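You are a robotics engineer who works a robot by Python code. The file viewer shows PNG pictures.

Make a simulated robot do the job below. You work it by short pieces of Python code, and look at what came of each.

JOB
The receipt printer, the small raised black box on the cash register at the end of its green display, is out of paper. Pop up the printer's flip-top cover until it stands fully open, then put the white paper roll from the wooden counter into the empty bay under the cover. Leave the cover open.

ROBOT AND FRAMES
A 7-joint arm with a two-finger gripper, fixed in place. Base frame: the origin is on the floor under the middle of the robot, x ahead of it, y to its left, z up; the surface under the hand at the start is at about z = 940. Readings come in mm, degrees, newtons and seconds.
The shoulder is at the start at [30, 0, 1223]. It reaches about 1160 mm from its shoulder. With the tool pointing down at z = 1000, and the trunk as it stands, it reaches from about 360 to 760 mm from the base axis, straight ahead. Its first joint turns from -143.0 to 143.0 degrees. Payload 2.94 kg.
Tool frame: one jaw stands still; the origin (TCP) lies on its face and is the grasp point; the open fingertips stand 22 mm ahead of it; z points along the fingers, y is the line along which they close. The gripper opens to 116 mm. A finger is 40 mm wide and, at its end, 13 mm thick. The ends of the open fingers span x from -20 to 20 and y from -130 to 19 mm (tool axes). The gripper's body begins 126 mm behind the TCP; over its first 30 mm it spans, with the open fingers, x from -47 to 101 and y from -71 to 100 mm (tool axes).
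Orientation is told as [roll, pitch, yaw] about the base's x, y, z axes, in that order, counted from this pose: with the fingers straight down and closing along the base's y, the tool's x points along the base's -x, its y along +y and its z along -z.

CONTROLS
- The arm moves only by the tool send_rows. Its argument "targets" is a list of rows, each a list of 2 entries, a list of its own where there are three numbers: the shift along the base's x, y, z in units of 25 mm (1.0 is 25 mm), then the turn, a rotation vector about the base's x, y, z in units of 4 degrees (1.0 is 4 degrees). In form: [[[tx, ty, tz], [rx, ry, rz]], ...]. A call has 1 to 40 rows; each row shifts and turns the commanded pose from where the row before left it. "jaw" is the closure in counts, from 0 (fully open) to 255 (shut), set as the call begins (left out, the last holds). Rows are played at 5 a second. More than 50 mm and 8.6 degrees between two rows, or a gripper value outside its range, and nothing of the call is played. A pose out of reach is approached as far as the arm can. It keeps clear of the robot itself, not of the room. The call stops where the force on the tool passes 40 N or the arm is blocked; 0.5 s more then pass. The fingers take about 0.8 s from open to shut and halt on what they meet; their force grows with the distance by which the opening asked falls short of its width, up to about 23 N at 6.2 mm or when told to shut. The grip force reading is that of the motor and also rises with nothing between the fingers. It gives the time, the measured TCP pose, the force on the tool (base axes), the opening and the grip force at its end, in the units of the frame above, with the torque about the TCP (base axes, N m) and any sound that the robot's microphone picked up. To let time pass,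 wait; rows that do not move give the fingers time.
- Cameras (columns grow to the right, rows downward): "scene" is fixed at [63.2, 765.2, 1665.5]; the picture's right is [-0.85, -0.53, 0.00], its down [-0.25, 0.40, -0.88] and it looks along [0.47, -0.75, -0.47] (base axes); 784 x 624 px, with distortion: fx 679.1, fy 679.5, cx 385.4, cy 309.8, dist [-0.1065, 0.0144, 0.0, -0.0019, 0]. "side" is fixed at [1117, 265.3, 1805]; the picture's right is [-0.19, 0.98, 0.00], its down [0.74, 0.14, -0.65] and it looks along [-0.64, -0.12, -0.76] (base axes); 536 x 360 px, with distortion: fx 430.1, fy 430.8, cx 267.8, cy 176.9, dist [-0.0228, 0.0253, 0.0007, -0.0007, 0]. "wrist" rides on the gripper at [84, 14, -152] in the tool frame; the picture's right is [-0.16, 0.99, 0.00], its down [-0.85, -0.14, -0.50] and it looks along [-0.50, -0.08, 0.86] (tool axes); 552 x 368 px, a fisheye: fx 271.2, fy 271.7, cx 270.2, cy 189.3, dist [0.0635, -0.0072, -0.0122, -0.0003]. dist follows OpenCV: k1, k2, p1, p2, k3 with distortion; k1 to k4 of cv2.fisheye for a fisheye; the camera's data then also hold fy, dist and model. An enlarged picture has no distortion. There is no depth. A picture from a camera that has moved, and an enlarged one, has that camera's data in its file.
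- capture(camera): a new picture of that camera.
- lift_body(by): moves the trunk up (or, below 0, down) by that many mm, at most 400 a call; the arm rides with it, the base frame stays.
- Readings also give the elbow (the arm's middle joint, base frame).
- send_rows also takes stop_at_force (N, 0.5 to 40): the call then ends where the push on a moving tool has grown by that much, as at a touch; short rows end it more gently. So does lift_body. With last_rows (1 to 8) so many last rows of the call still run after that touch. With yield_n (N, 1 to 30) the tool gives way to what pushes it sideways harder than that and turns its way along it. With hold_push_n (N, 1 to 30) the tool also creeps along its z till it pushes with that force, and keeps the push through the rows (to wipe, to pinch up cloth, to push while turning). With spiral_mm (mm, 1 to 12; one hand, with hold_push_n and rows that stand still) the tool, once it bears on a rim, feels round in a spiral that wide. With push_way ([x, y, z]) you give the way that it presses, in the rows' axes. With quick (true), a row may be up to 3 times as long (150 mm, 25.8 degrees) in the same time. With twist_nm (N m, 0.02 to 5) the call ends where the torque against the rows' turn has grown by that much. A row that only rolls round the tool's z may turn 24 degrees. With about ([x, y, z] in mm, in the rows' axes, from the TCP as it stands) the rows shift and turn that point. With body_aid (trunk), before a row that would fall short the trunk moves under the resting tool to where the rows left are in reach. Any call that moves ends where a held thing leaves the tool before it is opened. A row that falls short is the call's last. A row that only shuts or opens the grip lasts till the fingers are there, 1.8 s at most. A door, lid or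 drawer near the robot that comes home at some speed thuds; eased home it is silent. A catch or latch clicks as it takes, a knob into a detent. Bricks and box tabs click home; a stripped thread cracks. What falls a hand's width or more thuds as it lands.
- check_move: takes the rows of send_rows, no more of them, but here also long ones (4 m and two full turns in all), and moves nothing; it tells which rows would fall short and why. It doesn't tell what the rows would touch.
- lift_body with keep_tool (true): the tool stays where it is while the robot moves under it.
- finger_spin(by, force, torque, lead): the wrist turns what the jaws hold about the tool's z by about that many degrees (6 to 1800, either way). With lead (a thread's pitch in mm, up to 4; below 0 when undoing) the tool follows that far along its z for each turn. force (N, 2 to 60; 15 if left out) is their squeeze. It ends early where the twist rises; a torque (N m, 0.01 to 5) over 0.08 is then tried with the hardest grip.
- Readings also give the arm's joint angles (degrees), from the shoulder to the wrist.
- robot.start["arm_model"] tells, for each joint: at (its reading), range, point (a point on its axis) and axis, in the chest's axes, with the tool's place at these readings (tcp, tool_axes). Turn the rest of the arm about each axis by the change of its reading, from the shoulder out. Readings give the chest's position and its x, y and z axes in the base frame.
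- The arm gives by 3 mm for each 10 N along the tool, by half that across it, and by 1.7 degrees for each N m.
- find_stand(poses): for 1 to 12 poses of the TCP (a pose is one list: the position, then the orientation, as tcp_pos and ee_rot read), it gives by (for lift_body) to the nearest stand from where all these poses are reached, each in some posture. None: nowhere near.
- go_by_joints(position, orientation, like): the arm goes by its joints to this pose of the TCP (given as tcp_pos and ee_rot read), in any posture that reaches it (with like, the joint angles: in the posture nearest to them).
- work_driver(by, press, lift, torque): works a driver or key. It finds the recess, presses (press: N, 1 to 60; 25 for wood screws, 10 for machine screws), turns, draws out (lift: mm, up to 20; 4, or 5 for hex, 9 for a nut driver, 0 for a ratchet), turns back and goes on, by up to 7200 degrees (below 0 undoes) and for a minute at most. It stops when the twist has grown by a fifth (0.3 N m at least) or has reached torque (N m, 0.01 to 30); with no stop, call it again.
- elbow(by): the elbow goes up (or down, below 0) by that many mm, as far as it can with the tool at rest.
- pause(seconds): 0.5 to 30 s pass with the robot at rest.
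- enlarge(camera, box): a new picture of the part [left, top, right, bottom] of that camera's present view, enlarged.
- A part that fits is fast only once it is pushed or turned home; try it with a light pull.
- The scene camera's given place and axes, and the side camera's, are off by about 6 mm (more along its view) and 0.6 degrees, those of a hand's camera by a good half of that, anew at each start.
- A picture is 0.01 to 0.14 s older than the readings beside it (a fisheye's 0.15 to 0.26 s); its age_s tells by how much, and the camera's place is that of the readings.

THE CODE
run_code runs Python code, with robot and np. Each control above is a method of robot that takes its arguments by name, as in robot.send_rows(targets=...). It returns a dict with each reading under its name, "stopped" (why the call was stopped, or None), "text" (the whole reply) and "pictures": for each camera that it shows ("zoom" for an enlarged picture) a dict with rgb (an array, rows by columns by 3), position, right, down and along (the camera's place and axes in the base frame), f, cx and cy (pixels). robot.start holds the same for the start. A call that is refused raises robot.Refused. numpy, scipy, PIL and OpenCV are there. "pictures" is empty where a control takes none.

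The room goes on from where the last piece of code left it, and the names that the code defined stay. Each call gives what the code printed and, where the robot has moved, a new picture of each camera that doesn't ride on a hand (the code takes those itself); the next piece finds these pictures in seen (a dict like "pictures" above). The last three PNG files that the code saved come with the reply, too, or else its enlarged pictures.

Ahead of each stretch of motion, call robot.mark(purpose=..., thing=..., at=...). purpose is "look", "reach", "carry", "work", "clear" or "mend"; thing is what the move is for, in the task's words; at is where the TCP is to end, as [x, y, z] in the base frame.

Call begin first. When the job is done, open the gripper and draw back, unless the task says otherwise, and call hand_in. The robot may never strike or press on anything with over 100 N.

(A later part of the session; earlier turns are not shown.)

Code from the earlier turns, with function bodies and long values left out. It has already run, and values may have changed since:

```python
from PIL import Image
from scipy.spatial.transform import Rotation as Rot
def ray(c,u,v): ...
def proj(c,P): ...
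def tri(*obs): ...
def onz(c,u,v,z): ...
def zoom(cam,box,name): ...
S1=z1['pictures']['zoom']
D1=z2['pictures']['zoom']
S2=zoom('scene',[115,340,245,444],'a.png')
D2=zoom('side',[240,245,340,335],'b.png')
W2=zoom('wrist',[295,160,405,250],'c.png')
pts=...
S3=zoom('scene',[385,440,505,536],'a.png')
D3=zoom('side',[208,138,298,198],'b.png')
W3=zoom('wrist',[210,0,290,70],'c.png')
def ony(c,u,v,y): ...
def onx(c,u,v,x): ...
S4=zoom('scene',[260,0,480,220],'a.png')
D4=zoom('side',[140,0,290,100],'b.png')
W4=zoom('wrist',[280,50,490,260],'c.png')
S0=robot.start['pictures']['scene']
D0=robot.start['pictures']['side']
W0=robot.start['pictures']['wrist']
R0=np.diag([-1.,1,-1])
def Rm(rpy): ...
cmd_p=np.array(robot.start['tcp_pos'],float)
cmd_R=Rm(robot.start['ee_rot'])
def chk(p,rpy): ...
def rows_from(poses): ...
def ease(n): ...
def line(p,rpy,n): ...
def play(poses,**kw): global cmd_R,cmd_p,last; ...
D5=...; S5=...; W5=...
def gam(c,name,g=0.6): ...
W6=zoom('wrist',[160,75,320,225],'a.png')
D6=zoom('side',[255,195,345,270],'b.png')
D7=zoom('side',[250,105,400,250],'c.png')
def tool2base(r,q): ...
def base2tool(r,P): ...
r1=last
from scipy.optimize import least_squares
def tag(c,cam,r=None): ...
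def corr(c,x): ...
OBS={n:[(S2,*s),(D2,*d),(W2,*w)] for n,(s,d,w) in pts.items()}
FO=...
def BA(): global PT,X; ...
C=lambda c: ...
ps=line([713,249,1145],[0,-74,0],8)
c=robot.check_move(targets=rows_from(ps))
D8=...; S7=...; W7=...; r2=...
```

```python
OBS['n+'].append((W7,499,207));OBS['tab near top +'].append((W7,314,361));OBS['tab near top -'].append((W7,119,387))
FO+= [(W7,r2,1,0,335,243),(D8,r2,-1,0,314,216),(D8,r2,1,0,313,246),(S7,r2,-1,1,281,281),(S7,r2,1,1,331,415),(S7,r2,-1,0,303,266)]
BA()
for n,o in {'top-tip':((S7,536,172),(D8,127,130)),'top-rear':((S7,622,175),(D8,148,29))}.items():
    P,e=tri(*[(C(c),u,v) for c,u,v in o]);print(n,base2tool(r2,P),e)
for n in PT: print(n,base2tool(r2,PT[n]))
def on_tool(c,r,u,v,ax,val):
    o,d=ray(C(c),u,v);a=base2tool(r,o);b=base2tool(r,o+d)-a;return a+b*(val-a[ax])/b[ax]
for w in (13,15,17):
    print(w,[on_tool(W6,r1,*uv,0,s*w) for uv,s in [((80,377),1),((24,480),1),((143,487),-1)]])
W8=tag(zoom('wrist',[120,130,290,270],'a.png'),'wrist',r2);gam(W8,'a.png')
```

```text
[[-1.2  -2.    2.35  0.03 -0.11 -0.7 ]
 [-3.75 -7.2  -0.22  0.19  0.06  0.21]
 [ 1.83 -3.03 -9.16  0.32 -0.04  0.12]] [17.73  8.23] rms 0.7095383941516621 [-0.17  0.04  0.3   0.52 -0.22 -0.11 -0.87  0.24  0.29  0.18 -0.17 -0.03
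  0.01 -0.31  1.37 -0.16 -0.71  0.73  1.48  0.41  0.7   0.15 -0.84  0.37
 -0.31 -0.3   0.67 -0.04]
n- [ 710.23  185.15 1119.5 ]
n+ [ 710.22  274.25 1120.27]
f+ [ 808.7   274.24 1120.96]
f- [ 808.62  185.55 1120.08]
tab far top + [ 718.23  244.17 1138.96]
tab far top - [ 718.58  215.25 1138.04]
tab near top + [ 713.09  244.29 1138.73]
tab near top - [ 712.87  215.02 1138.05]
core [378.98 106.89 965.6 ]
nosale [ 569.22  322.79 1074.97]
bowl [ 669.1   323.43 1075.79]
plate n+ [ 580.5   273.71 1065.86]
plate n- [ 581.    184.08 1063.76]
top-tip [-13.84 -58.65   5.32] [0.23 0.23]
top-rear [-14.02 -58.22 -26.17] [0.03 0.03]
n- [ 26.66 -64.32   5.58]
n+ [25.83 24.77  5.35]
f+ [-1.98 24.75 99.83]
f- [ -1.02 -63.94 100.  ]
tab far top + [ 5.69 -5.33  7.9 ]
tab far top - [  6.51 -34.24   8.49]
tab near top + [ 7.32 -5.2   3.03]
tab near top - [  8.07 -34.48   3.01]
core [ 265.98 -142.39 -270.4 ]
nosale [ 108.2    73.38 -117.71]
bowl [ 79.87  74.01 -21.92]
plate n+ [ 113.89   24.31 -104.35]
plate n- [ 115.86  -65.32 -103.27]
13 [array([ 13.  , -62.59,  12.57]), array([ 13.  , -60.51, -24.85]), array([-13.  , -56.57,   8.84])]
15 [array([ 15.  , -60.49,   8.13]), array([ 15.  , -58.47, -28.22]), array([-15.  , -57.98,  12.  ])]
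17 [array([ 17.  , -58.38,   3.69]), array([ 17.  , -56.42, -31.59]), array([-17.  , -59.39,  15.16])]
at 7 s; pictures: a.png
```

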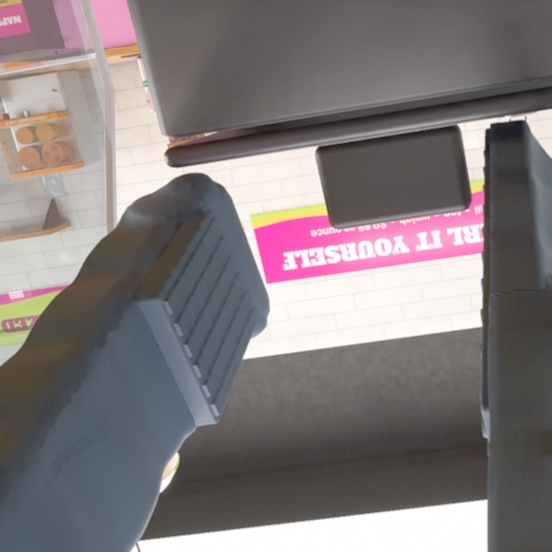

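```python
robot.mark(purpose='reach',thing="tab of the printer's flip-top cover",at=[717,244.5,1144])
ps=line([717.3,244.3,1142.8],[0,-76,0],2)
r=play(ps,stop_at_force=6,jaw=168)
if not r['stopped']:
    r3=play([(cmd_p,cmd_R)],jaw=200)
    W9=tag(zoom('wrist',[190,100,320,220],'a.png'),'wrist',r3);gam(W9,'a.png')
    S9=tag(zoom('scene',[115,320,245,424],'b.png'),'scene')
    D9=tag(zoom('side',[250,225,340,285],'c.png'),'side')
```

```text
t: 7.8
tcp_pos: [715.0, 244.4, 1143.5]
ee_rot: [-0.5, -75.7, 0.5]
contact_force: [-1.3, 2.1, 1.2]
ft_torque: [-0.01, 0.01, -0.01]
grip_width: 39.3
grasp_force: 0.0
joint angles: [-17.4, 19.6, -27.6, 27.1, 63.7, -17.5, 10.7]
elbow: [306.9, 272.9, 1415.1]
joints allow a turn about the tool's z of: [200.0, -180.0]
trunk travel left (down, up): [-401.0, 89.0]
chest position: [2.0, 1.6, 1308.1]
chest axes: [[1.0, 0.0003, -0.0015], [-0.0003, 1.0, -0.0015], [0.0015, 0.0015, 1.0]]
t: 8.9
tcp_pos: [715.4, 244.3, 1143.3]
ee_rot: [0.0, -75.6, 0.3]
contact_force: [-1.8, 2.1, 0.5]
mean force: [-2.77, 2.24, 1.18]
ft_torque: [-0.02, -0.04, -0.13]
grip_width: 29.6
grasp_force: 13.6
joint angles: [-17.2, 19.6, -27.7, 27.1, 63.4, -17.5, 10.9]
elbow: [306.9, 272.9, 1415.1]
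joints allow a turn about the tool's z of: [200.0, -180.0]
trunk travel left (down, up): [-401.0, 89.0]
chest position: [1.9, 1.6, 1308.1]
chest axes: [[1.0, 0.0, -0.0014], [0.0, 1.0, -0.0015], [0.0014, 0.0015, 1.0]]
at 9 s; pictures: scene, side, a.png, b.png, c.png
```

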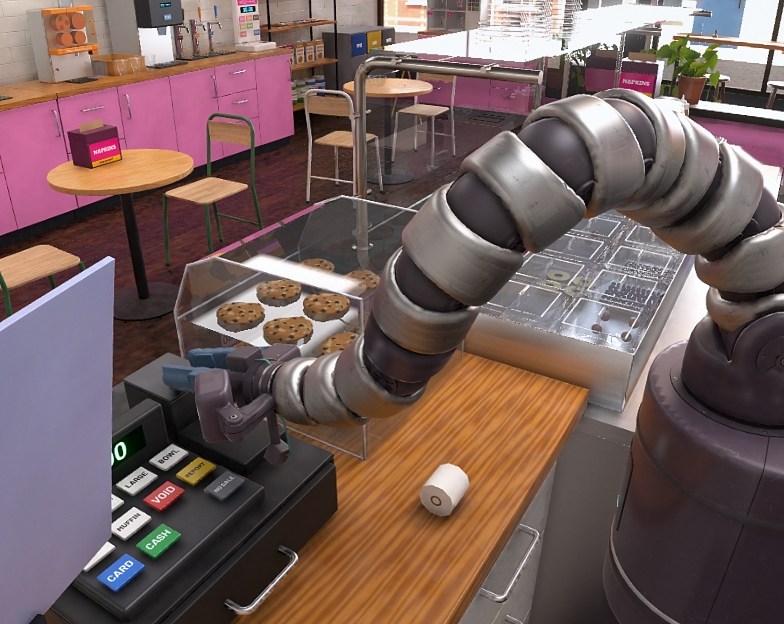

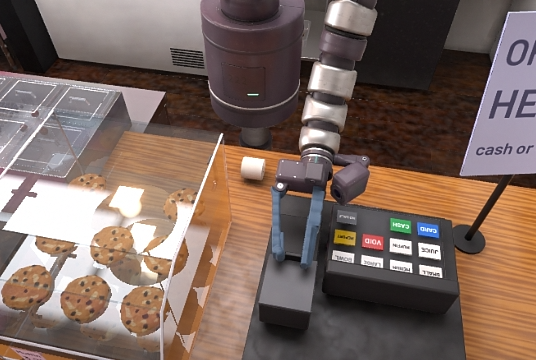

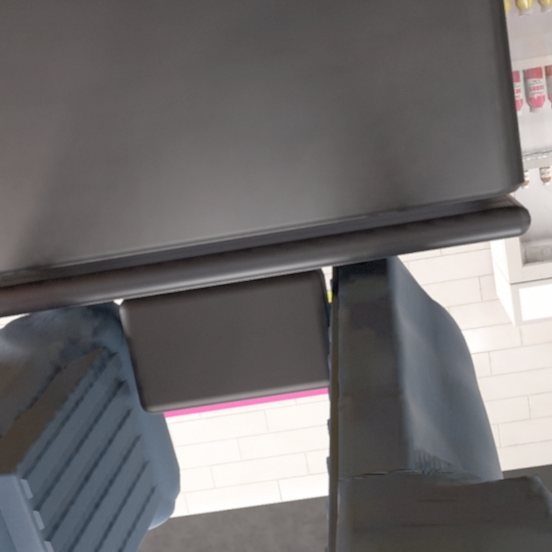

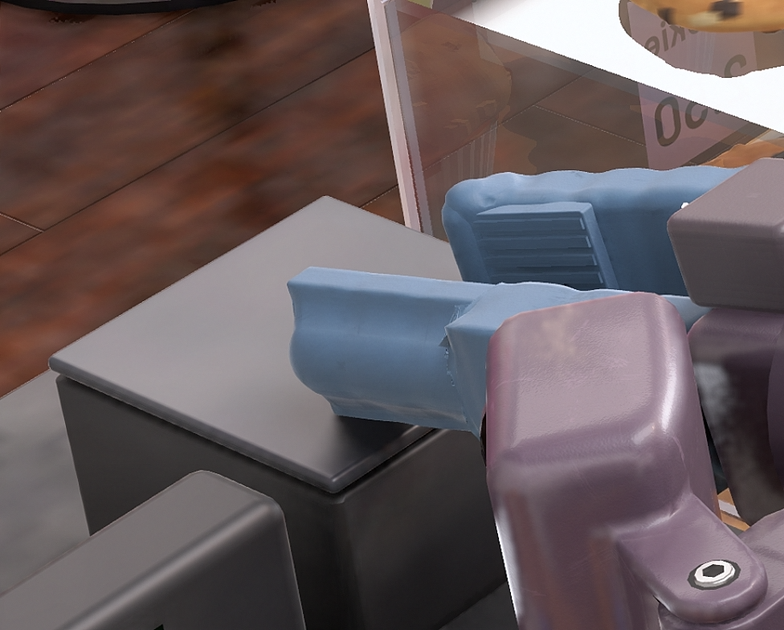

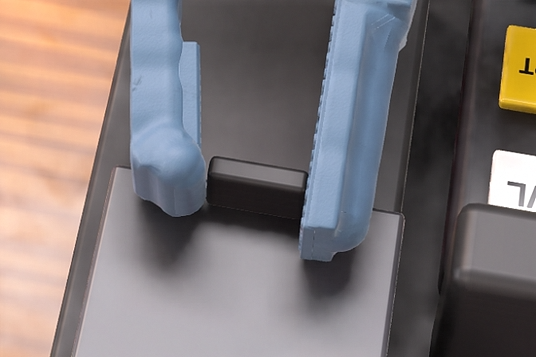

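```python
H=np.array([807.5,244.8,1118.]);PV=np.array([715.5,244.8,1133.5]);pt=np.array([9.5,0,2.5])
def arc(th):
    phi=np.interp(th,[0,30,60,90,110],[75.6,48,31,30,36])
    R=Rm([0,-phi,0]);P=H+Rm([0,th,0]).apply(PV-H)
    return (P-R.apply(pt@R0),R)
ps=[arc(t) for t in np.arange(3,91,3)]
print(robot.check_move(targets=rows_from(ps))['text'])
robot.mark(purpose='work',thing="printer's flip-top cover",at=[float(a) for a in arc(87)[0]])
r4=play([arc(t) for t in np.arange(3,46,3)],stop_at_force=14)
print(cmd_p)
W10=tag(zoom('wrist',[130,20,350,230],'a.png'),'wrist',r4);gam(W10,'a.png')
S10=tag(zoom('scene',[100,280,280,424],'b.png'),'scene')
D10=tag(zoom('side',[225,225,375,325],'c.png'),'side')
```

```text
every row is in reach
t: 12.6
tcp_pos: [754.1, 244.8, 1203.4]
ee_rot: [-0.4, -39.2, 0.0]
contact_force: [-6.4, 1.7, 5.7]
ft_torque: [-0.15, 0.21, -0.12]
grip_width: 29.1
grasp_force: 13.2
joint angles: [-41.6, 16.0, 14.6, 18.1, 115.4, -10.0, -116.6]
elbow: [400.5, 156.6, 1570.9]
joints allow a turn about the tool's z of: [310.0, -50.0]
trunk travel left (down, up): [-401.0, 89.0]
chest position: [1.5, 1.3, 1307.5]
chest axes: [[1.0, 0.0, -0.0009], [0.0, 1.0, -0.0011], [0.0009, 0.0011, 1.0]]
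[ 759.15  244.8  1201.99]
at 13 s; pictures: scene, side, a.png, b.png, c.png
```

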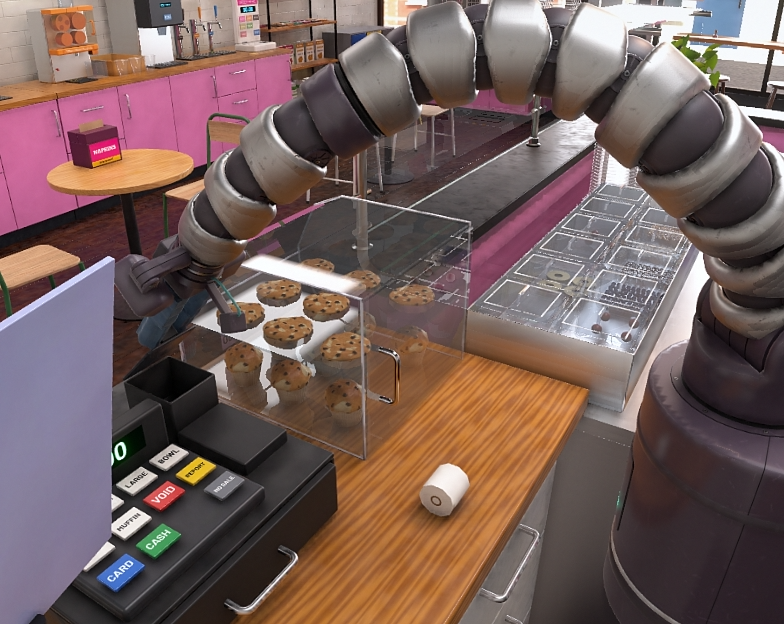

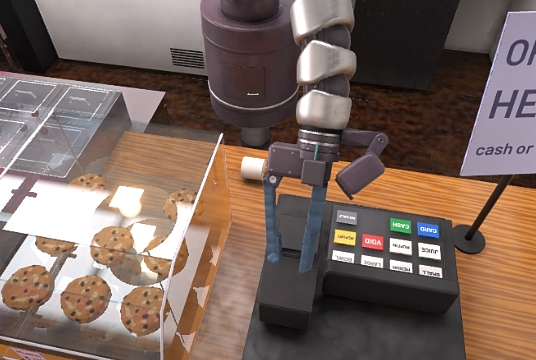

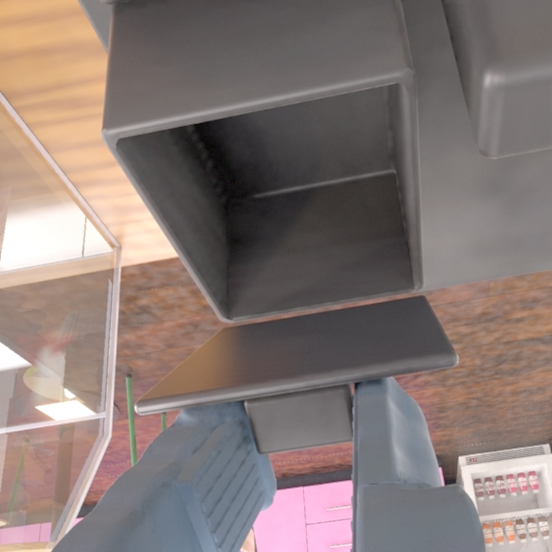

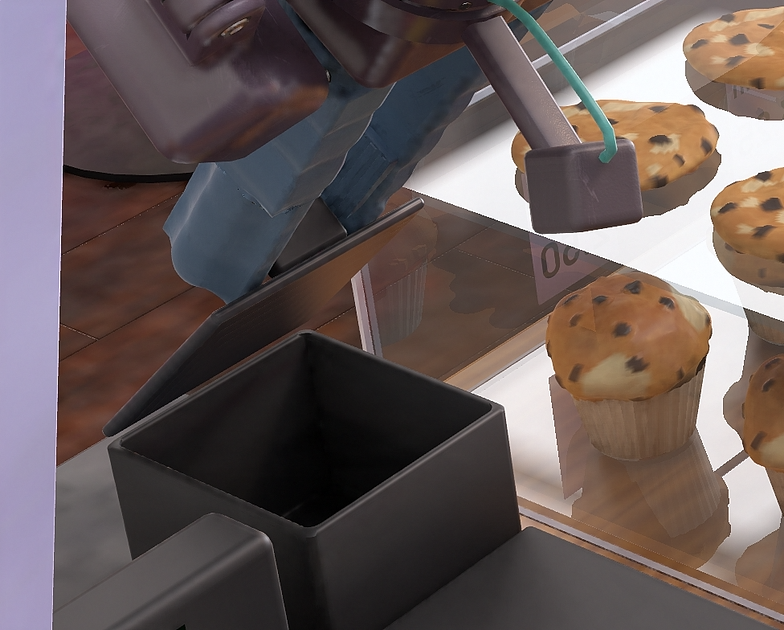

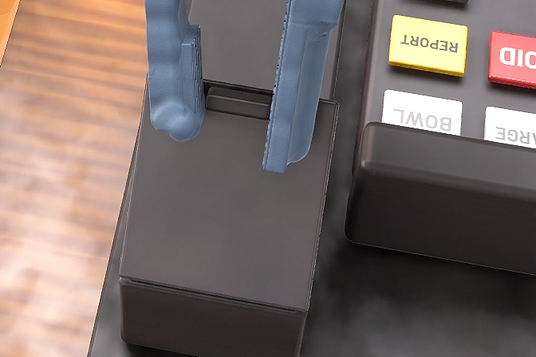

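```python
L={}
for n,o in {'n-':((S10,422,199),(D10,149,73),(W10,136,412)),'n+':((S10,216,310),(D10,338,102),(W10,459,364)),'f+':((S10,103,430),(D10,309,305),(W10,425,297)),'f-':((D10,120,272),(W10,221,330))}.items():
    L[n],e=tri(*[(C(c),u,v) for c,u,v in o]);print(n,L[n],e)
a=np.mean([L['n+'],L['n-']],0)-np.mean([L['f+'],L['f-']],0);print('angle',np.degrees(np.arctan2(a[2],-a[0])))
print(ony(C(S10),103,430,274.2),ony(C(S10),216,310,274.2),ony(C(S10),422,199,185.3))
for n,o in {'in n-':((S10,495,406),(W10,116,140)),'in n+':((S10,308,527),(W10,403,82)),'in f+':((S10,120,443),(W10,415,288)),'in f-':((S10,304,334),(W10,229,318)),'out n-':((S10,505,407),(W10,103,133)),'out n+':((S10,307,534),(W10,413,72))}.items():
    print(n,tri(*[(C(c),u,v) for c,u,v in o]))
print('floor',onx(C(W10),396,172,804),onx(C(W10),230,199,804))
```

```text
n- [ 737.72  185.27 1188.44] [0.61 0.62 0.09]
n+ [ 737.04  274.2  1190.32] [1.58 0.59 1.45]
f+ [ 806.01  274.97 1121.26] [1.65 0.1  1.63]
f- [ 806.01  185.5  1119.1 ] [0.3 0.3]
angle 45.2417246386151
[ 808.31  274.2  1121.61] [ 735.69  274.2  1192.52] [ 736.89  185.3  1189.16]
in n- (array([ 710.44,  190.57, 1117.58]), array([0.2, 0.2]))
in n+ (array([ 712.96,  271.79, 1115.37]), array([0.96, 0.96]))
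in f+ (array([ 804.61,  271.32, 1115.51]), array([0.42, 0.42]))
in f- (array([ 804.04,  190.25, 1115.54]), array([0.42, 0.42]))
out n- (array([ 708.92,  187.55, 1115.96]), array([0.18, 0.18]))
out n+ (array([ 710.59,  274.56, 1115.32]), array([0.83, 0.83]))
floor [ 804.    271.42 1050.8 ] [ 804.    192.13 1048.75]
at 13 s; pictures: none, as the robot has not moved
```

```python
H=np.array([808.,245.3,1121.])
def arc(th):
    phi=np.interp(th,[45,65,80,95,110],[39.5,27,28,32,36])
    q=np.array([np.interp(th,[75,95],[9.5,12]),0,2.5])
    a=np.radians(th+np.interp(th,[45,90],[6.3,7.5]))
    R=Rm([0,-phi,0]);P=H+94.8*np.array([-np.cos(a),0,np.sin(a)])
    return (P-R.apply(q@R0)+[1,0,0],R)
ps=[arc(t) for t in list(np.arange(48,91,3))+[92]]
c=robot.check_move(targets=rows_from(ps));print(c['text'])
if c['text'].startswith('every'):
    r5=play(ps,stop_at_force=10)
    print(cmd_p)
    W11=tag(zoom('wrist',[130,20,350,230],'a.png'),'wrist',r5);gam(W11,'a.png')
    S11=tag(zoom('scene',[80,280,260,424],'b.png'),'scene')
    D11=tag(zoom('side',[215,235,365,335],'c.png'),'side')
```

```text
every row is in reach
t: 16.3
tcp_pos: [832.8, 244.8, 1223.7]
ee_rot: [0.0, -30.6, -0.2]
contact_force: [-3.1, 1.3, -2.8]
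ft_torque: [0.14, 0.15, -0.09]
grip_width: 29.6
grasp_force: 14.5
joint angles: [-37.8, 23.5, 11.1, 4.4, 163.1, -20.5, -160.8]
elbow: [455.8, 185.1, 1514.2]
joints allow a turn about the tool's z of: [330.0, -10.0]
trunk travel left (down, up): [-401.0, 89.0]
chest position: [2.4, 1.9, 1306.6]
chest axes: [[1.0, 0.0005, -0.0023], [-0.0005, 1.0, -0.0012], [0.0023, 0.0012, 1.0]]
[ 833.3   245.3  1222.66]
at 16 s; pictures: scene, side, a.png, b.png, c.png
```

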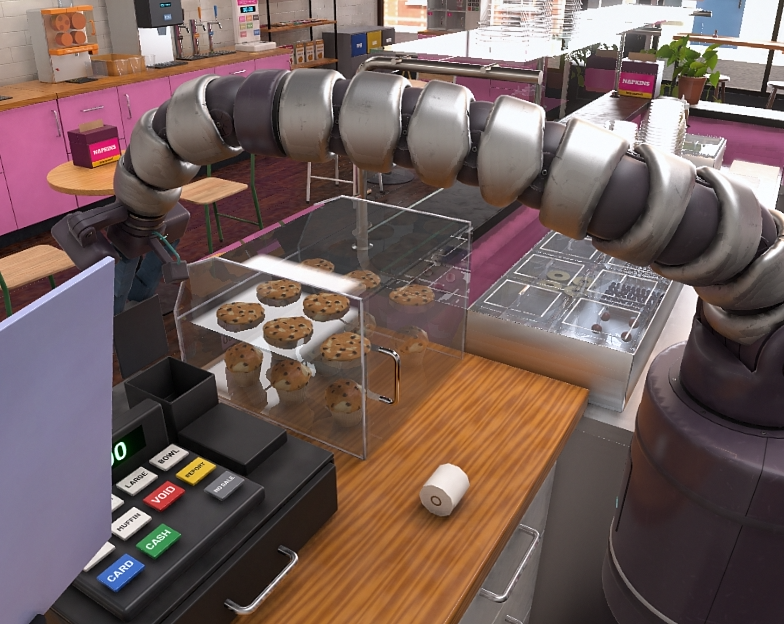

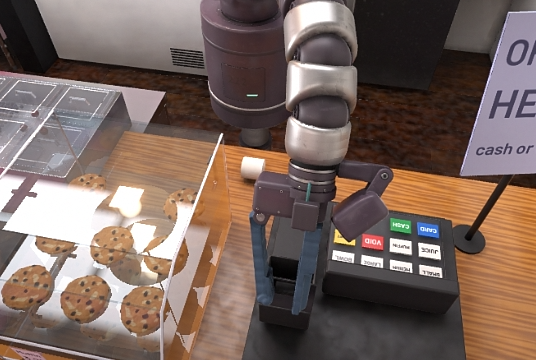

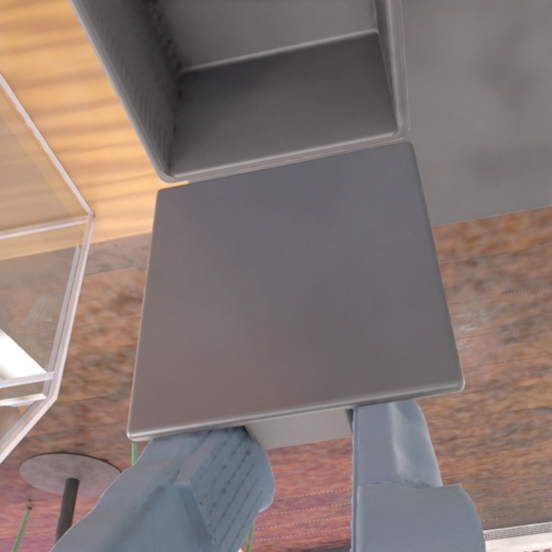

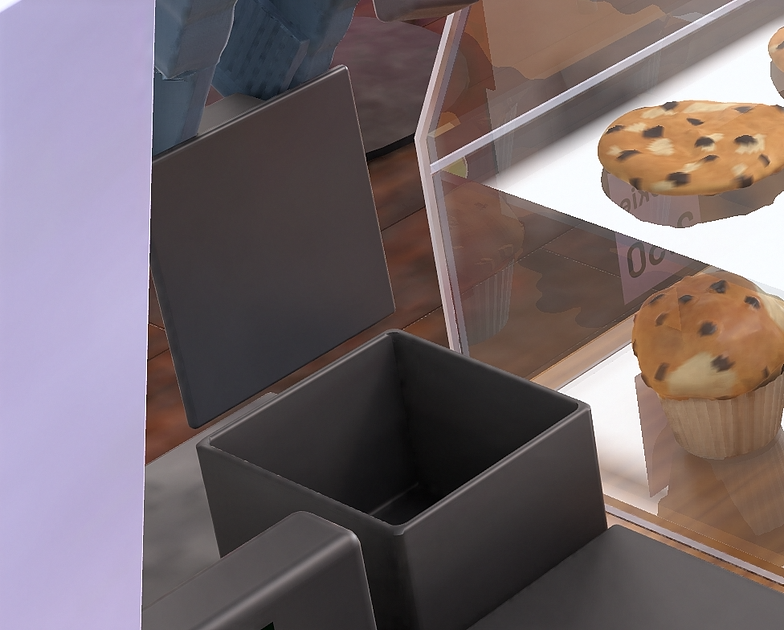

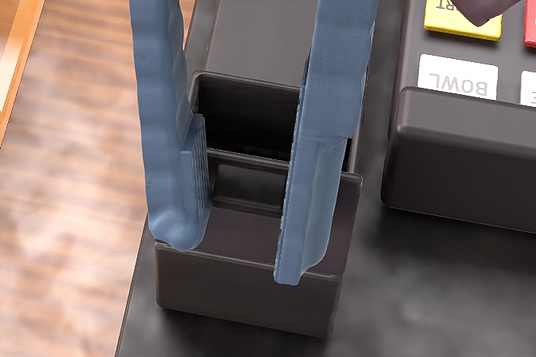

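```python
A,e=tri((C(S11),344,66),(C(W11),128,437));print(A,e,base2tool(r5,A))
B,e=tri((C(D11),361,177),(C(W11),464,386));print(B,e,base2tool(r5,B))
F,e=tri((C(S11),191,428),(C(W11),412,142));print(F,e)
G,e=tri((C(S11),395,311),(C(W11),159,190));print(G,e)
for a in (A-G,B-F): print(np.degrees(np.arctan2(a[2],-a[0])),np.linalg.norm(a))
print('tab top corner',base2tool(r5,ony(C(W11),352,436,244.5)),base2tool(r5,ony(C(W11),263,449,215)))
E0=np.array([(A[0]+B[0])/2+3,245.3,(A[2]+B[2])/2]);qE=base2tool(r5,E0);qE[1]=0;print(E0,qE)
off=cmd_p-np.array(r5['tcp_pos']);off[1]=0
def arc2(d):
    R=Rm([0,-(31.2+0.33*d),0]);P=H+Rm([0,d,0]).apply(E0-H)
    return (P-R.apply((qE+[0.03*d,0,-0.2*d])@R0)+off,R)
ps=[arc2(d) for d in np.arange(1.5,25,1.5)]
print(robot.check_move(targets=rows_from(ps))['text'],ps[0][0],ps[-1][0])
```

```text
[ 814.71  181.55 1217.65] [0.14 0.14] [ 18.46 -63.31  -3.89]
[ 809.79  274.02 1221.13] [0.14 0.14] [21.2  29.14 -9.55]
[ 807.81  274.34 1121.91] [0.37 0.37]
[ 807.47  184.9  1121.41] [0.31 0.31]
94.30122648956268 96.57465326092154
91.1466845638385 99.24326110853488
tab top corner [ 17.7   -0.39 -20.64] [  4.07 -29.8    4.42]
[ 815.25  245.3  1219.39] [17.3   0.   -5.22]
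every row is in reach [ 835.98  245.3  1222.54] [ 875.44  245.3  1210.49]
at 16 s; pictures: scene, side
```

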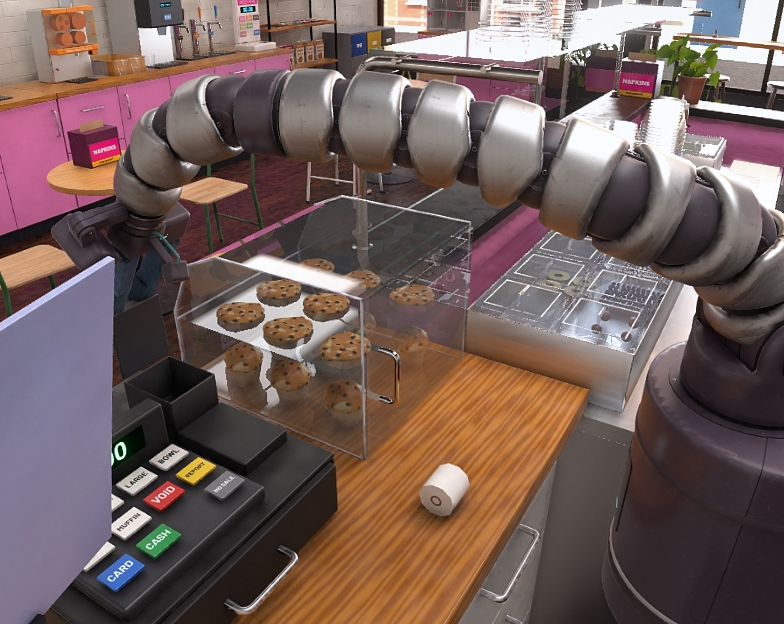

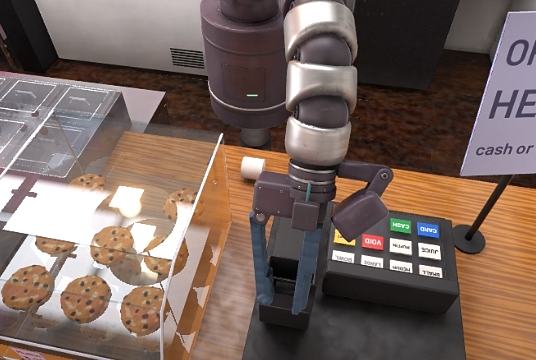

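```python
robot.mark(purpose='work',thing="printer's flip-top cover",at=[float(a) for a in ps[9][0]])
r6=play(ps[:14],stop_at_force=6)
print(cmd_p)
W12=tag(zoom('wrist',[130,20,350,230],'a.png'),'wrist',r6);gam(W12,'a.png')
S12=tag(zoom('scene',[80,280,260,424],'b.png'),'scene')
D12=tag(zoom('side',[215,245,365,345],'c.png'),'side')
```

```text
t: 18.3
tcp_pos: [847.0, 246.1, 1220.2]
ee_rot: [0.1, -34.3, -0.1]
contact_force: [-2.6, 1.0, 0.3]
ft_torque: [-0.02, -0.03, -0.01]
grip_width: 29.6
grasp_force: 13.7
joint angles: [-37.7, 23.3, 11.2, 5.2, 161.1, -18.3, -159.3]
elbow: [457.7, 184.3, 1513.0]
joints allow a turn about the tool's z of: [330.0, -20.0]
trunk travel left (down, up): [-401.0, 89.0]
chest position: [2.3, 2.2, 1306.6]
chest axes: [[1.0, 0.0, -0.0021], [0.0, 1.0, -0.0014], [0.0021, 0.0014, 1.0]]
stopped in row 8: the force on the tool changed by as much as was asked; the commanded pose now lies on the row's line, as far along as the tool got
[ 847.   246.1 1220.2]
at 18 s; pictures: scene, side, a.png, b.png, c.png
```

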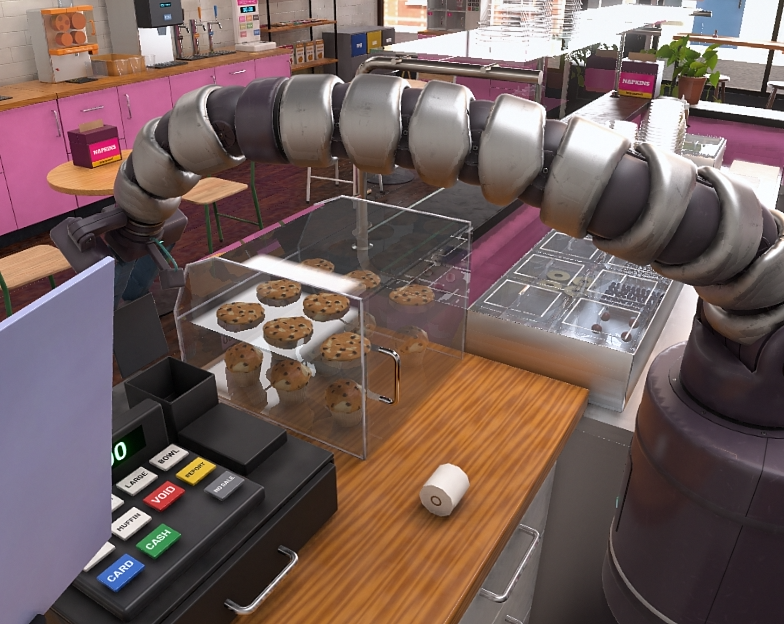

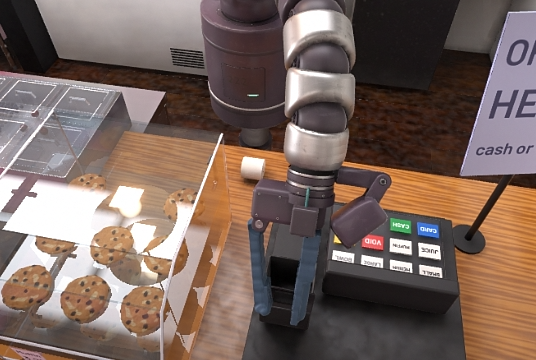

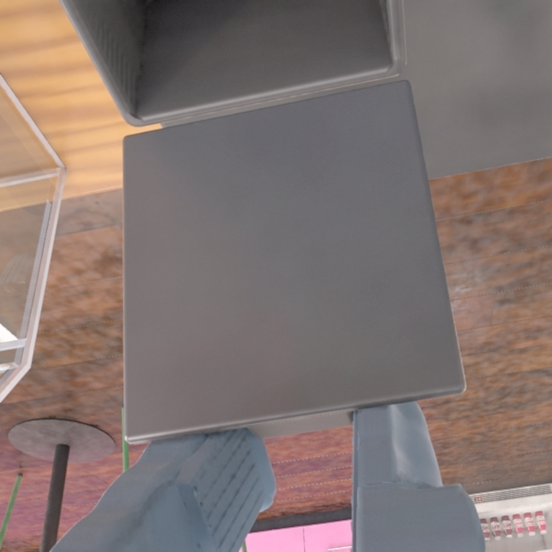

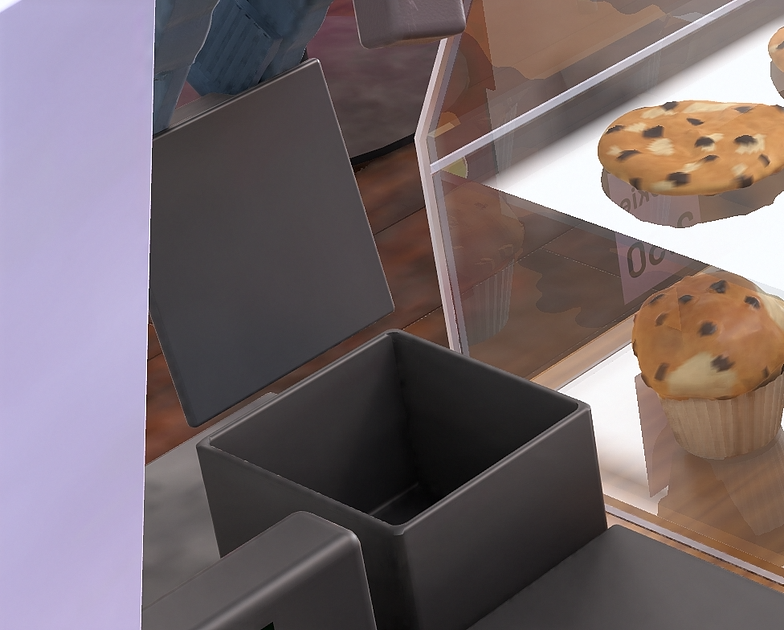

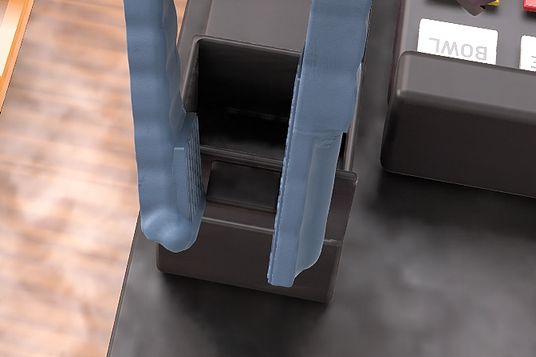

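```python
def lid_angle(c,u,v):
    A=ony(C(c),u,v,185.0);G=np.array([807.3,185,1121.4]);a=A-G;return np.degrees(np.arctan2(a[2],-a[0])),np.linalg.norm(a)
print(lid_angle(S11,344,66),lid_angle(S12,316,59))
from scipy.interpolate import CubicSpline,PchipInterpolator
def curve(wps,n):
    # waypoints: [x,y,z,roll,pitch,yaw]; smooth path from the commanded pose
    W=np.array([list(cmd_p)+list(cmd_R.as_euler('xyz',degrees=True))]+wps,float)
    s=np.r_[0,np.cumsum(np.linalg.norm(np.diff(W[:,:3],axis=0),axis=1))];s/=s[-1]
    f=PchipInterpolator(s,W)
    return [(f(t)[:3],Rm(f(t)[3:])) for t in ease(n)]
ps=curve([[838,249,1256,0,-35,0],[790,249,1280,0,-31,0],[560,215,1235,0,-18,0],[420,135,1140,0,-11,0],[376,114,1055,0,-10,0]],24)
for p,R in ps: print(p,R.as_euler('xyz',degrees=True))
print(robot.check_move(targets=rows_from(ps+[(np.array([377,112,1020.]),Rm([0,-10,0])),(np.array([377,107,985.]),Rm([0,-10,0]))]))['text'])
for P in [[755,247,1130],[755,247,1100],[750,250,1180],[745,247,1130]]:
    print(P,[(a,robot.find_stand(poses=[P+[0,a,0]]).get('by')) for a in (-4,-6,-8,-10,-12)])
```

```text
(np.float64(91.78649441613128), np.float64(99.02963341417039)) (np.float64(100.04971702359194), np.float64(99.49814837605152))
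[ 846.93  246.39 1223.27] [  0.09 -34.44  -0.09]
[ 846.04  247.26 1232.15] [  0.06 -34.74  -0.06]
[ 842.8   248.45 1245.28] [  0.02 -34.96  -0.02]
[ 836.22  249.   1258.53] [  0.   -34.95   0.  ]
[ 818.28  249.   1271.91] [  0.   -33.49   0.  ]
[ 790.91  249.   1279.99] [  0.   -31.07   0.  ]
[ 762.35  248.27 1279.01] [  0.   -29.13   0.  ]
[ 729.37  245.81 1275.67] [  0.   -27.09   0.  ]
[ 692.92  241.51 1269.88] [  0.   -24.99   0.  ]
[ 654.41  235.47 1261.8 ] [  0.  -22.9   0. ]
[ 615.58  228.01 1251.93] [  0.   -20.87   0.  ]
[ 578.37  219.62 1240.96] [  0.   -18.96   0.  ]
[ 544.18  209.87 1229.15] [  0.   -17.16   0.  ]
[ 511.47  194.03 1213.63] [  0.   -15.36   0.  ]
[ 481.22  175.05 1195.01] [  0.   -13.72   0.  ]
[ 454.69  156.82 1174.74] [  0.   -12.38   0.  ]
[ 432.71  142.23 1154.17] [  0.   -11.42   0.  ]
[ 415.54  132.75 1134.35] [  0.   -10.88   0.  ]
[ 402.19  126.09 1113.92] [  0.  -10.5   0. ]
[ 392.03  121.16 1094.4 ] [  0.   -10.24   0.  ]
[ 384.66  117.74 1077.78] [  0.   -10.09   0.  ]
[ 379.73  115.57 1065.29] [  0.   -10.02   0.  ]
[ 376.91  114.38 1057.59] [  0. -10.   0.]
[ 376.  114. 1055.] [  0. -10.   0.]
would fall short: row 22, 25 (row 22: joint 4 at its end (1 is at the shoulder); short by 15.0 mm and 0.0 degrees; the last pose is in reach with the trunk moved by 50.0 mm; with body_aid the robot looks for a place from which the rows are in reach)
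[755, 247, 1130] [(-4, None), (-6, None), (-8, 0.0), (-10, 0.0), (-12, 0.0)]
[755, 247, 1100] [(-4, None), (-6, None), (-8, 0.0), (-10, 0.0), (-12, 0.0)]
[750, 250, 1180] [(-4, None), (-6, None), (-8, 0.0), (-10, 0.0), (-12, 0.0)]
[745, 247, 1130] [(-4, None), (-6, 0.0), (-8, 0.0), (-10, 0.0), (-12, 0.0)]
at 18 s; pictures: scene, side
```

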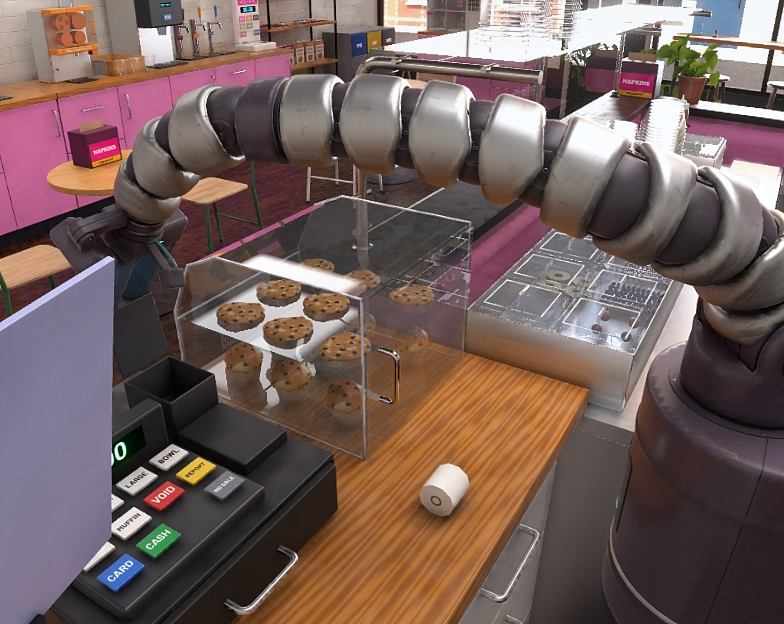

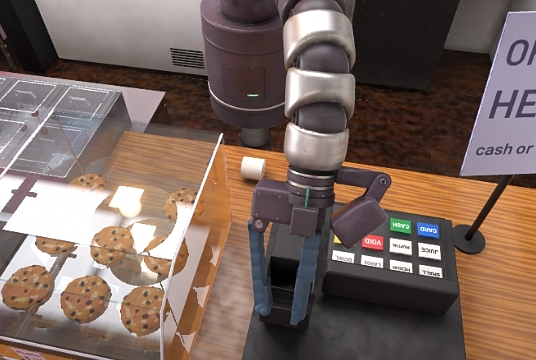

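```python
for a in (-4,0,4):
    ps=curve([[838,249,1256,0,-35,0],[790,249,1280,0,-31,0],[560,215,1235,0,-14,0],[425,137,1140,0,a-2,0],[379,114,1055,0,a,0]],22)
    print(a,robot.check_move(targets=rows_from(ps+[(np.array([379,112,1020.]),Rm([0,a,0])),(np.array([379,107,985.]),Rm([0,a,0]))]+[(np.array(p[:3],float),Rm([0,p[3],0])) for p in [[382,110,1050,a],[420,150,1150,a],[520,220,1215,-5],[640,248,1215,-8],[745,250,1185,-10],[755,250,1130,-9],[755,247,1100,-9]]]))['text'])
```

```text
-4 would fall short: row 29, 30, 31 (row 29: joint 5 at its end (1 is at the shoulder); short by 43.0 mm and 1.0 degrees; another posture of the arm reaches the last pose; with body_aid the robot looks for a place from which the rows are in reach)
0 would fall short: row 29, 30, 31 (row 29: joint 5 at its end (1 is at the shoulder); short by 43.0 mm and 1.0 degrees; another posture of the arm reaches the last pose; with body_aid the robot looks for a place from which the rows are in reach)
4 would fall short: row 29, 30, 31 (row 29: joint 5 at its end (1 is at the shoulder); short by 43.0 mm and 1.0 degrees; another posture of the arm reaches the last pose; with body_aid the robot looks for a place from which the rows are in reach)
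at 18 s; pictures: scene, side
```

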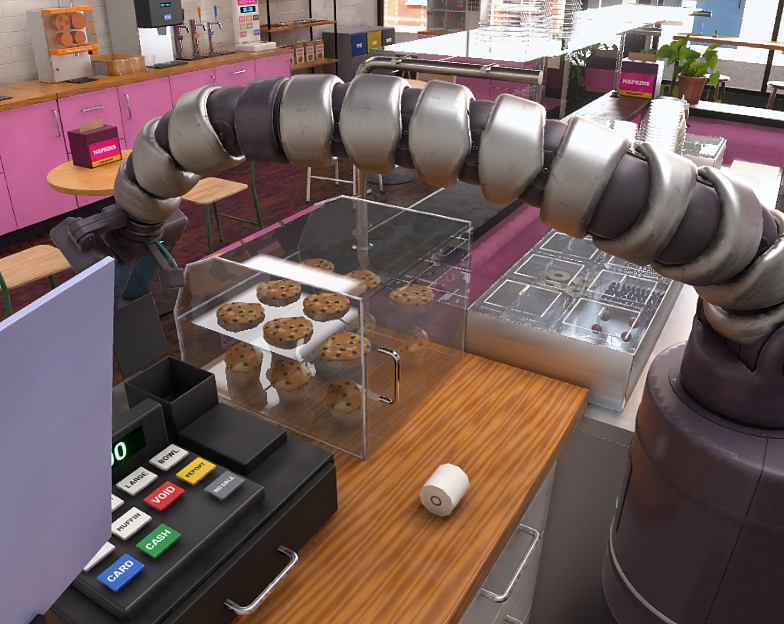

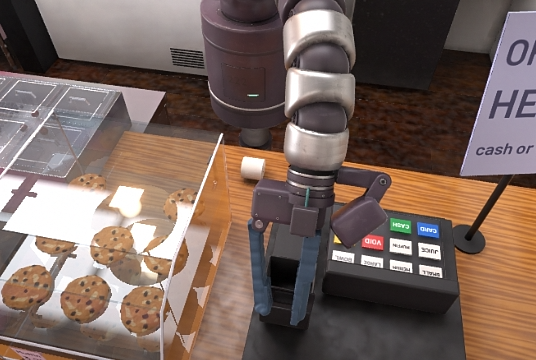

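```python
a=-4
ps=curve([[838,249,1256,0,-35,0],[790,249,1280,0,-31,0],[560,215,1235,0,-14,0],[425,137,1140,0,a-2,0],[379,114,1055,0,a,0]],22)
for b in (-10,-12,-14,-16,-18,-20):
    print(b,robot.check_move(targets=rows_from(ps+[(np.array([379,107,985.]),Rm([0,a,0]))]+[(np.array(p[:3],float),Rm([0,p[3],0])) for p in [[382,110,1050,a],[420,150,1150,a],[520,220,1215,-8],[640,248,1215,b],[700,248,1200,b-2],[745,250,1180,b-3],[750,250,1155,b-1],[752,250,1130,b],[752,247,1100,b]]]))['text'])
```

```text
-10 would fall short: row 29, 30, 31, 32 (row 29: joint 5 at its end (1 is at the shoulder); short by 22.0 mm and 0.0 degrees; another posture of the arm reaches the last pose; with body_aid the robot looks for a place from which the rows are in reach)
-12 would fall short: row 29, 30, 31, 32 (row 29: joint 5 at its end (1 is at the shoulder); short by 7.0 mm and 0.0 degrees; another posture of the arm reaches the last pose; with body_aid the robot looks for a place from which the rows are in reach)
-14 would fall short: row 30, 31, 32 (row 30: joint 5 at its end (1 is at the shoulder); short by 16.0 mm and 1.0 degrees; another posture of the arm reaches the last pose; with body_aid the robot looks for a place from which the rows are in reach)
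-16 would fall short: row 31, 32 (row 31: joint 5 at its end (1 is at the shoulder); short by 22.0 mm and 1.0 degrees; another posture of the arm reaches the last pose; with body_aid the robot looks for a place from which the rows are in reach)
-18 every row is in reach
-20 every row is in reach
at 18 s; pictures: scene, side
```

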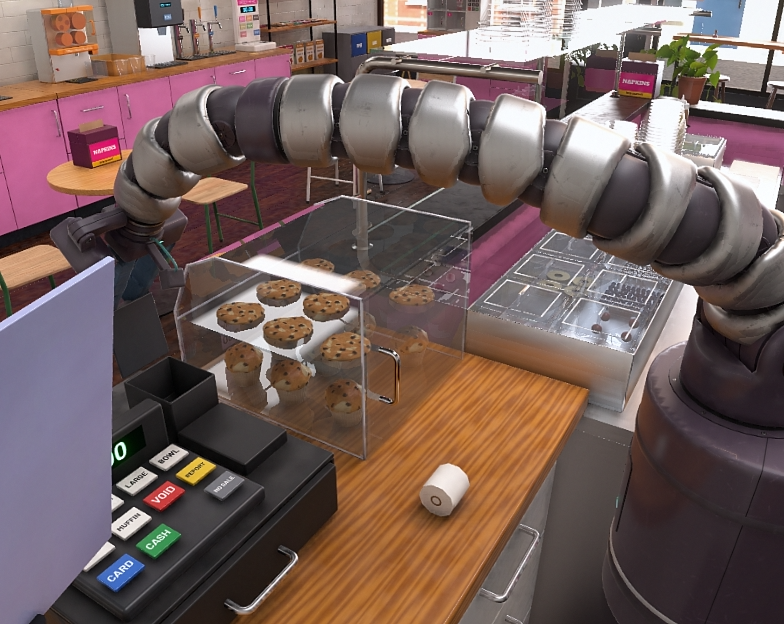

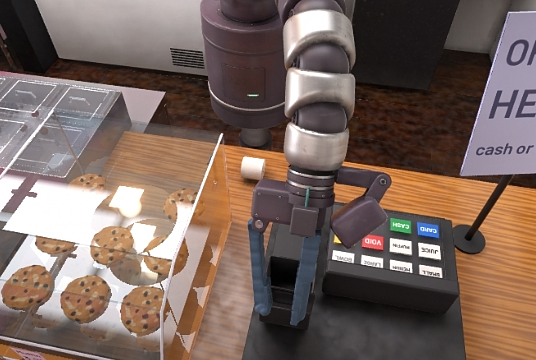

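```python
robot.mark(purpose='clear',thing="printer's flip-top cover",at=[828,249,1268])
ps=[(cmd_p+[0,1,0],cmd_R)]+[(np.array(p,float),Rm([0,-34.5,0])) for p in [[847.3,248.5,1223],[846,249,1234],[841,249,1250],[833,249,1263],[828,249,1268]]]
c=robot.check_move(targets=rows_from(ps));print(c['text'])
if c['text'].startswith('every'):
    r7=play(ps,jaw=80)
    S13=tag(zoom('scene',[80,280,260,424],'b.png'),'scene')
```

```text
every row is in reach
t: 20.6
tcp_pos: [828.5, 248.3, 1270.2]
ee_rot: [-0.2, -35.1, 0.1]
contact_force: [-0.5, -0.6, 0.2]
ft_torque: [-0.02, -0.03, 0.01]
grip_width: 79.0
grasp_force: 0.1
joint angles: [-37.3, 20.8, 10.2, 7.0, 157.1, -18.4, -156.1]
elbow: [437.9, 181.9, 1558.2]
joints allow a turn about the tool's z of: [340.0, -20.0]
trunk travel left (down, up): [-401.0, 89.0]
chest position: [2.4, 1.8, 1306.6]
chest axes: [[1.0, 0.0, -0.0023], [0.0, 1.0, -0.0011], [0.0023, 0.0011, 1.0]]
at 21 s; pictures: scene, side, b.png
```

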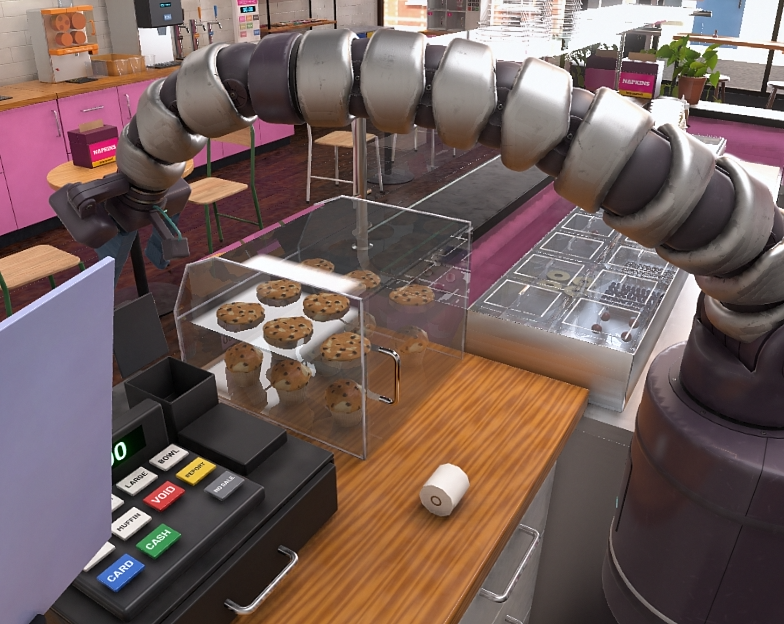

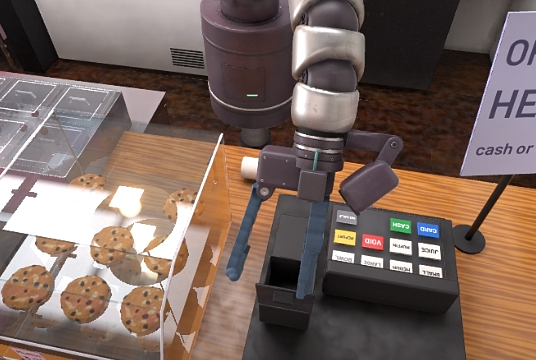

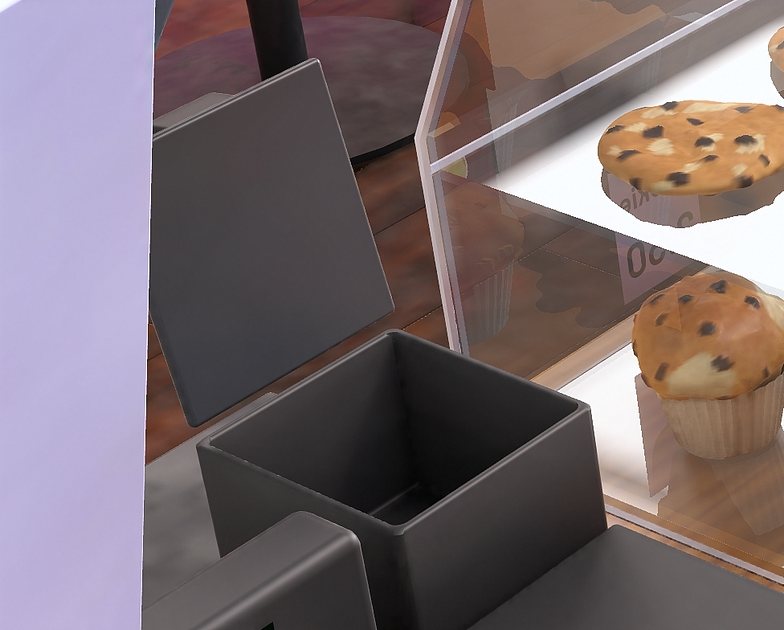

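```python
ps=curve([[740,248,1272,0,-28,0],[560,220,1235,0,-14,0],[425,142,1140,0,-6,0],[378,115,1040,0,-4,0]],19)
c=robot.check_move(targets=rows_from(ps));print(c['text'],max(np.linalg.norm(r[0]) for r in rows_from(ps)))
if c['text'].startswith('every'):
    robot.mark(purpose='reach',thing="white paper roll",at=[378,107,986])
    r8=play(ps)
    W14=tag(zoom('wrist',[130,30,330,220],'a.png'),'wrist',r8)
    S14=tag(zoom('scene',[365,400,525,528],'b.png'),'scene')
    D14=tag(zoom('side',[198,120,308,194],'c.png'),'side')
```

```text
every row is in reach 1.9367091788433277
t: 24.9
tcp_pos: [379.1, 113.5, 1041.9]
ee_rot: [-0.3, -4.7, 0.0]
contact_force: [0.1, -0.2, 0.8]
ft_torque: [0.02, -0.01, 0.0]
grip_width: 79.0
grasp_force: 0.0
joint angles: [-19.6, 10.7, 0.0, 35.6, 119.8, -0.6, -100.2]
elbow: [333.7, 109.3, 1571.5]
joints allow a turn about the tool's z of: [310.0, -300.0]
trunk travel left (down, up): [-401.0, 89.0]
chest position: [1.9, 0.0, 1306.1]
chest axes: [[1.0, 0.0, -0.0014], [0.0, 1.0, -0.0005], [0.0014, 0.0005, 1.0]]
at 25 s; pictures: scene, side, a.png, b.png, c.png
```

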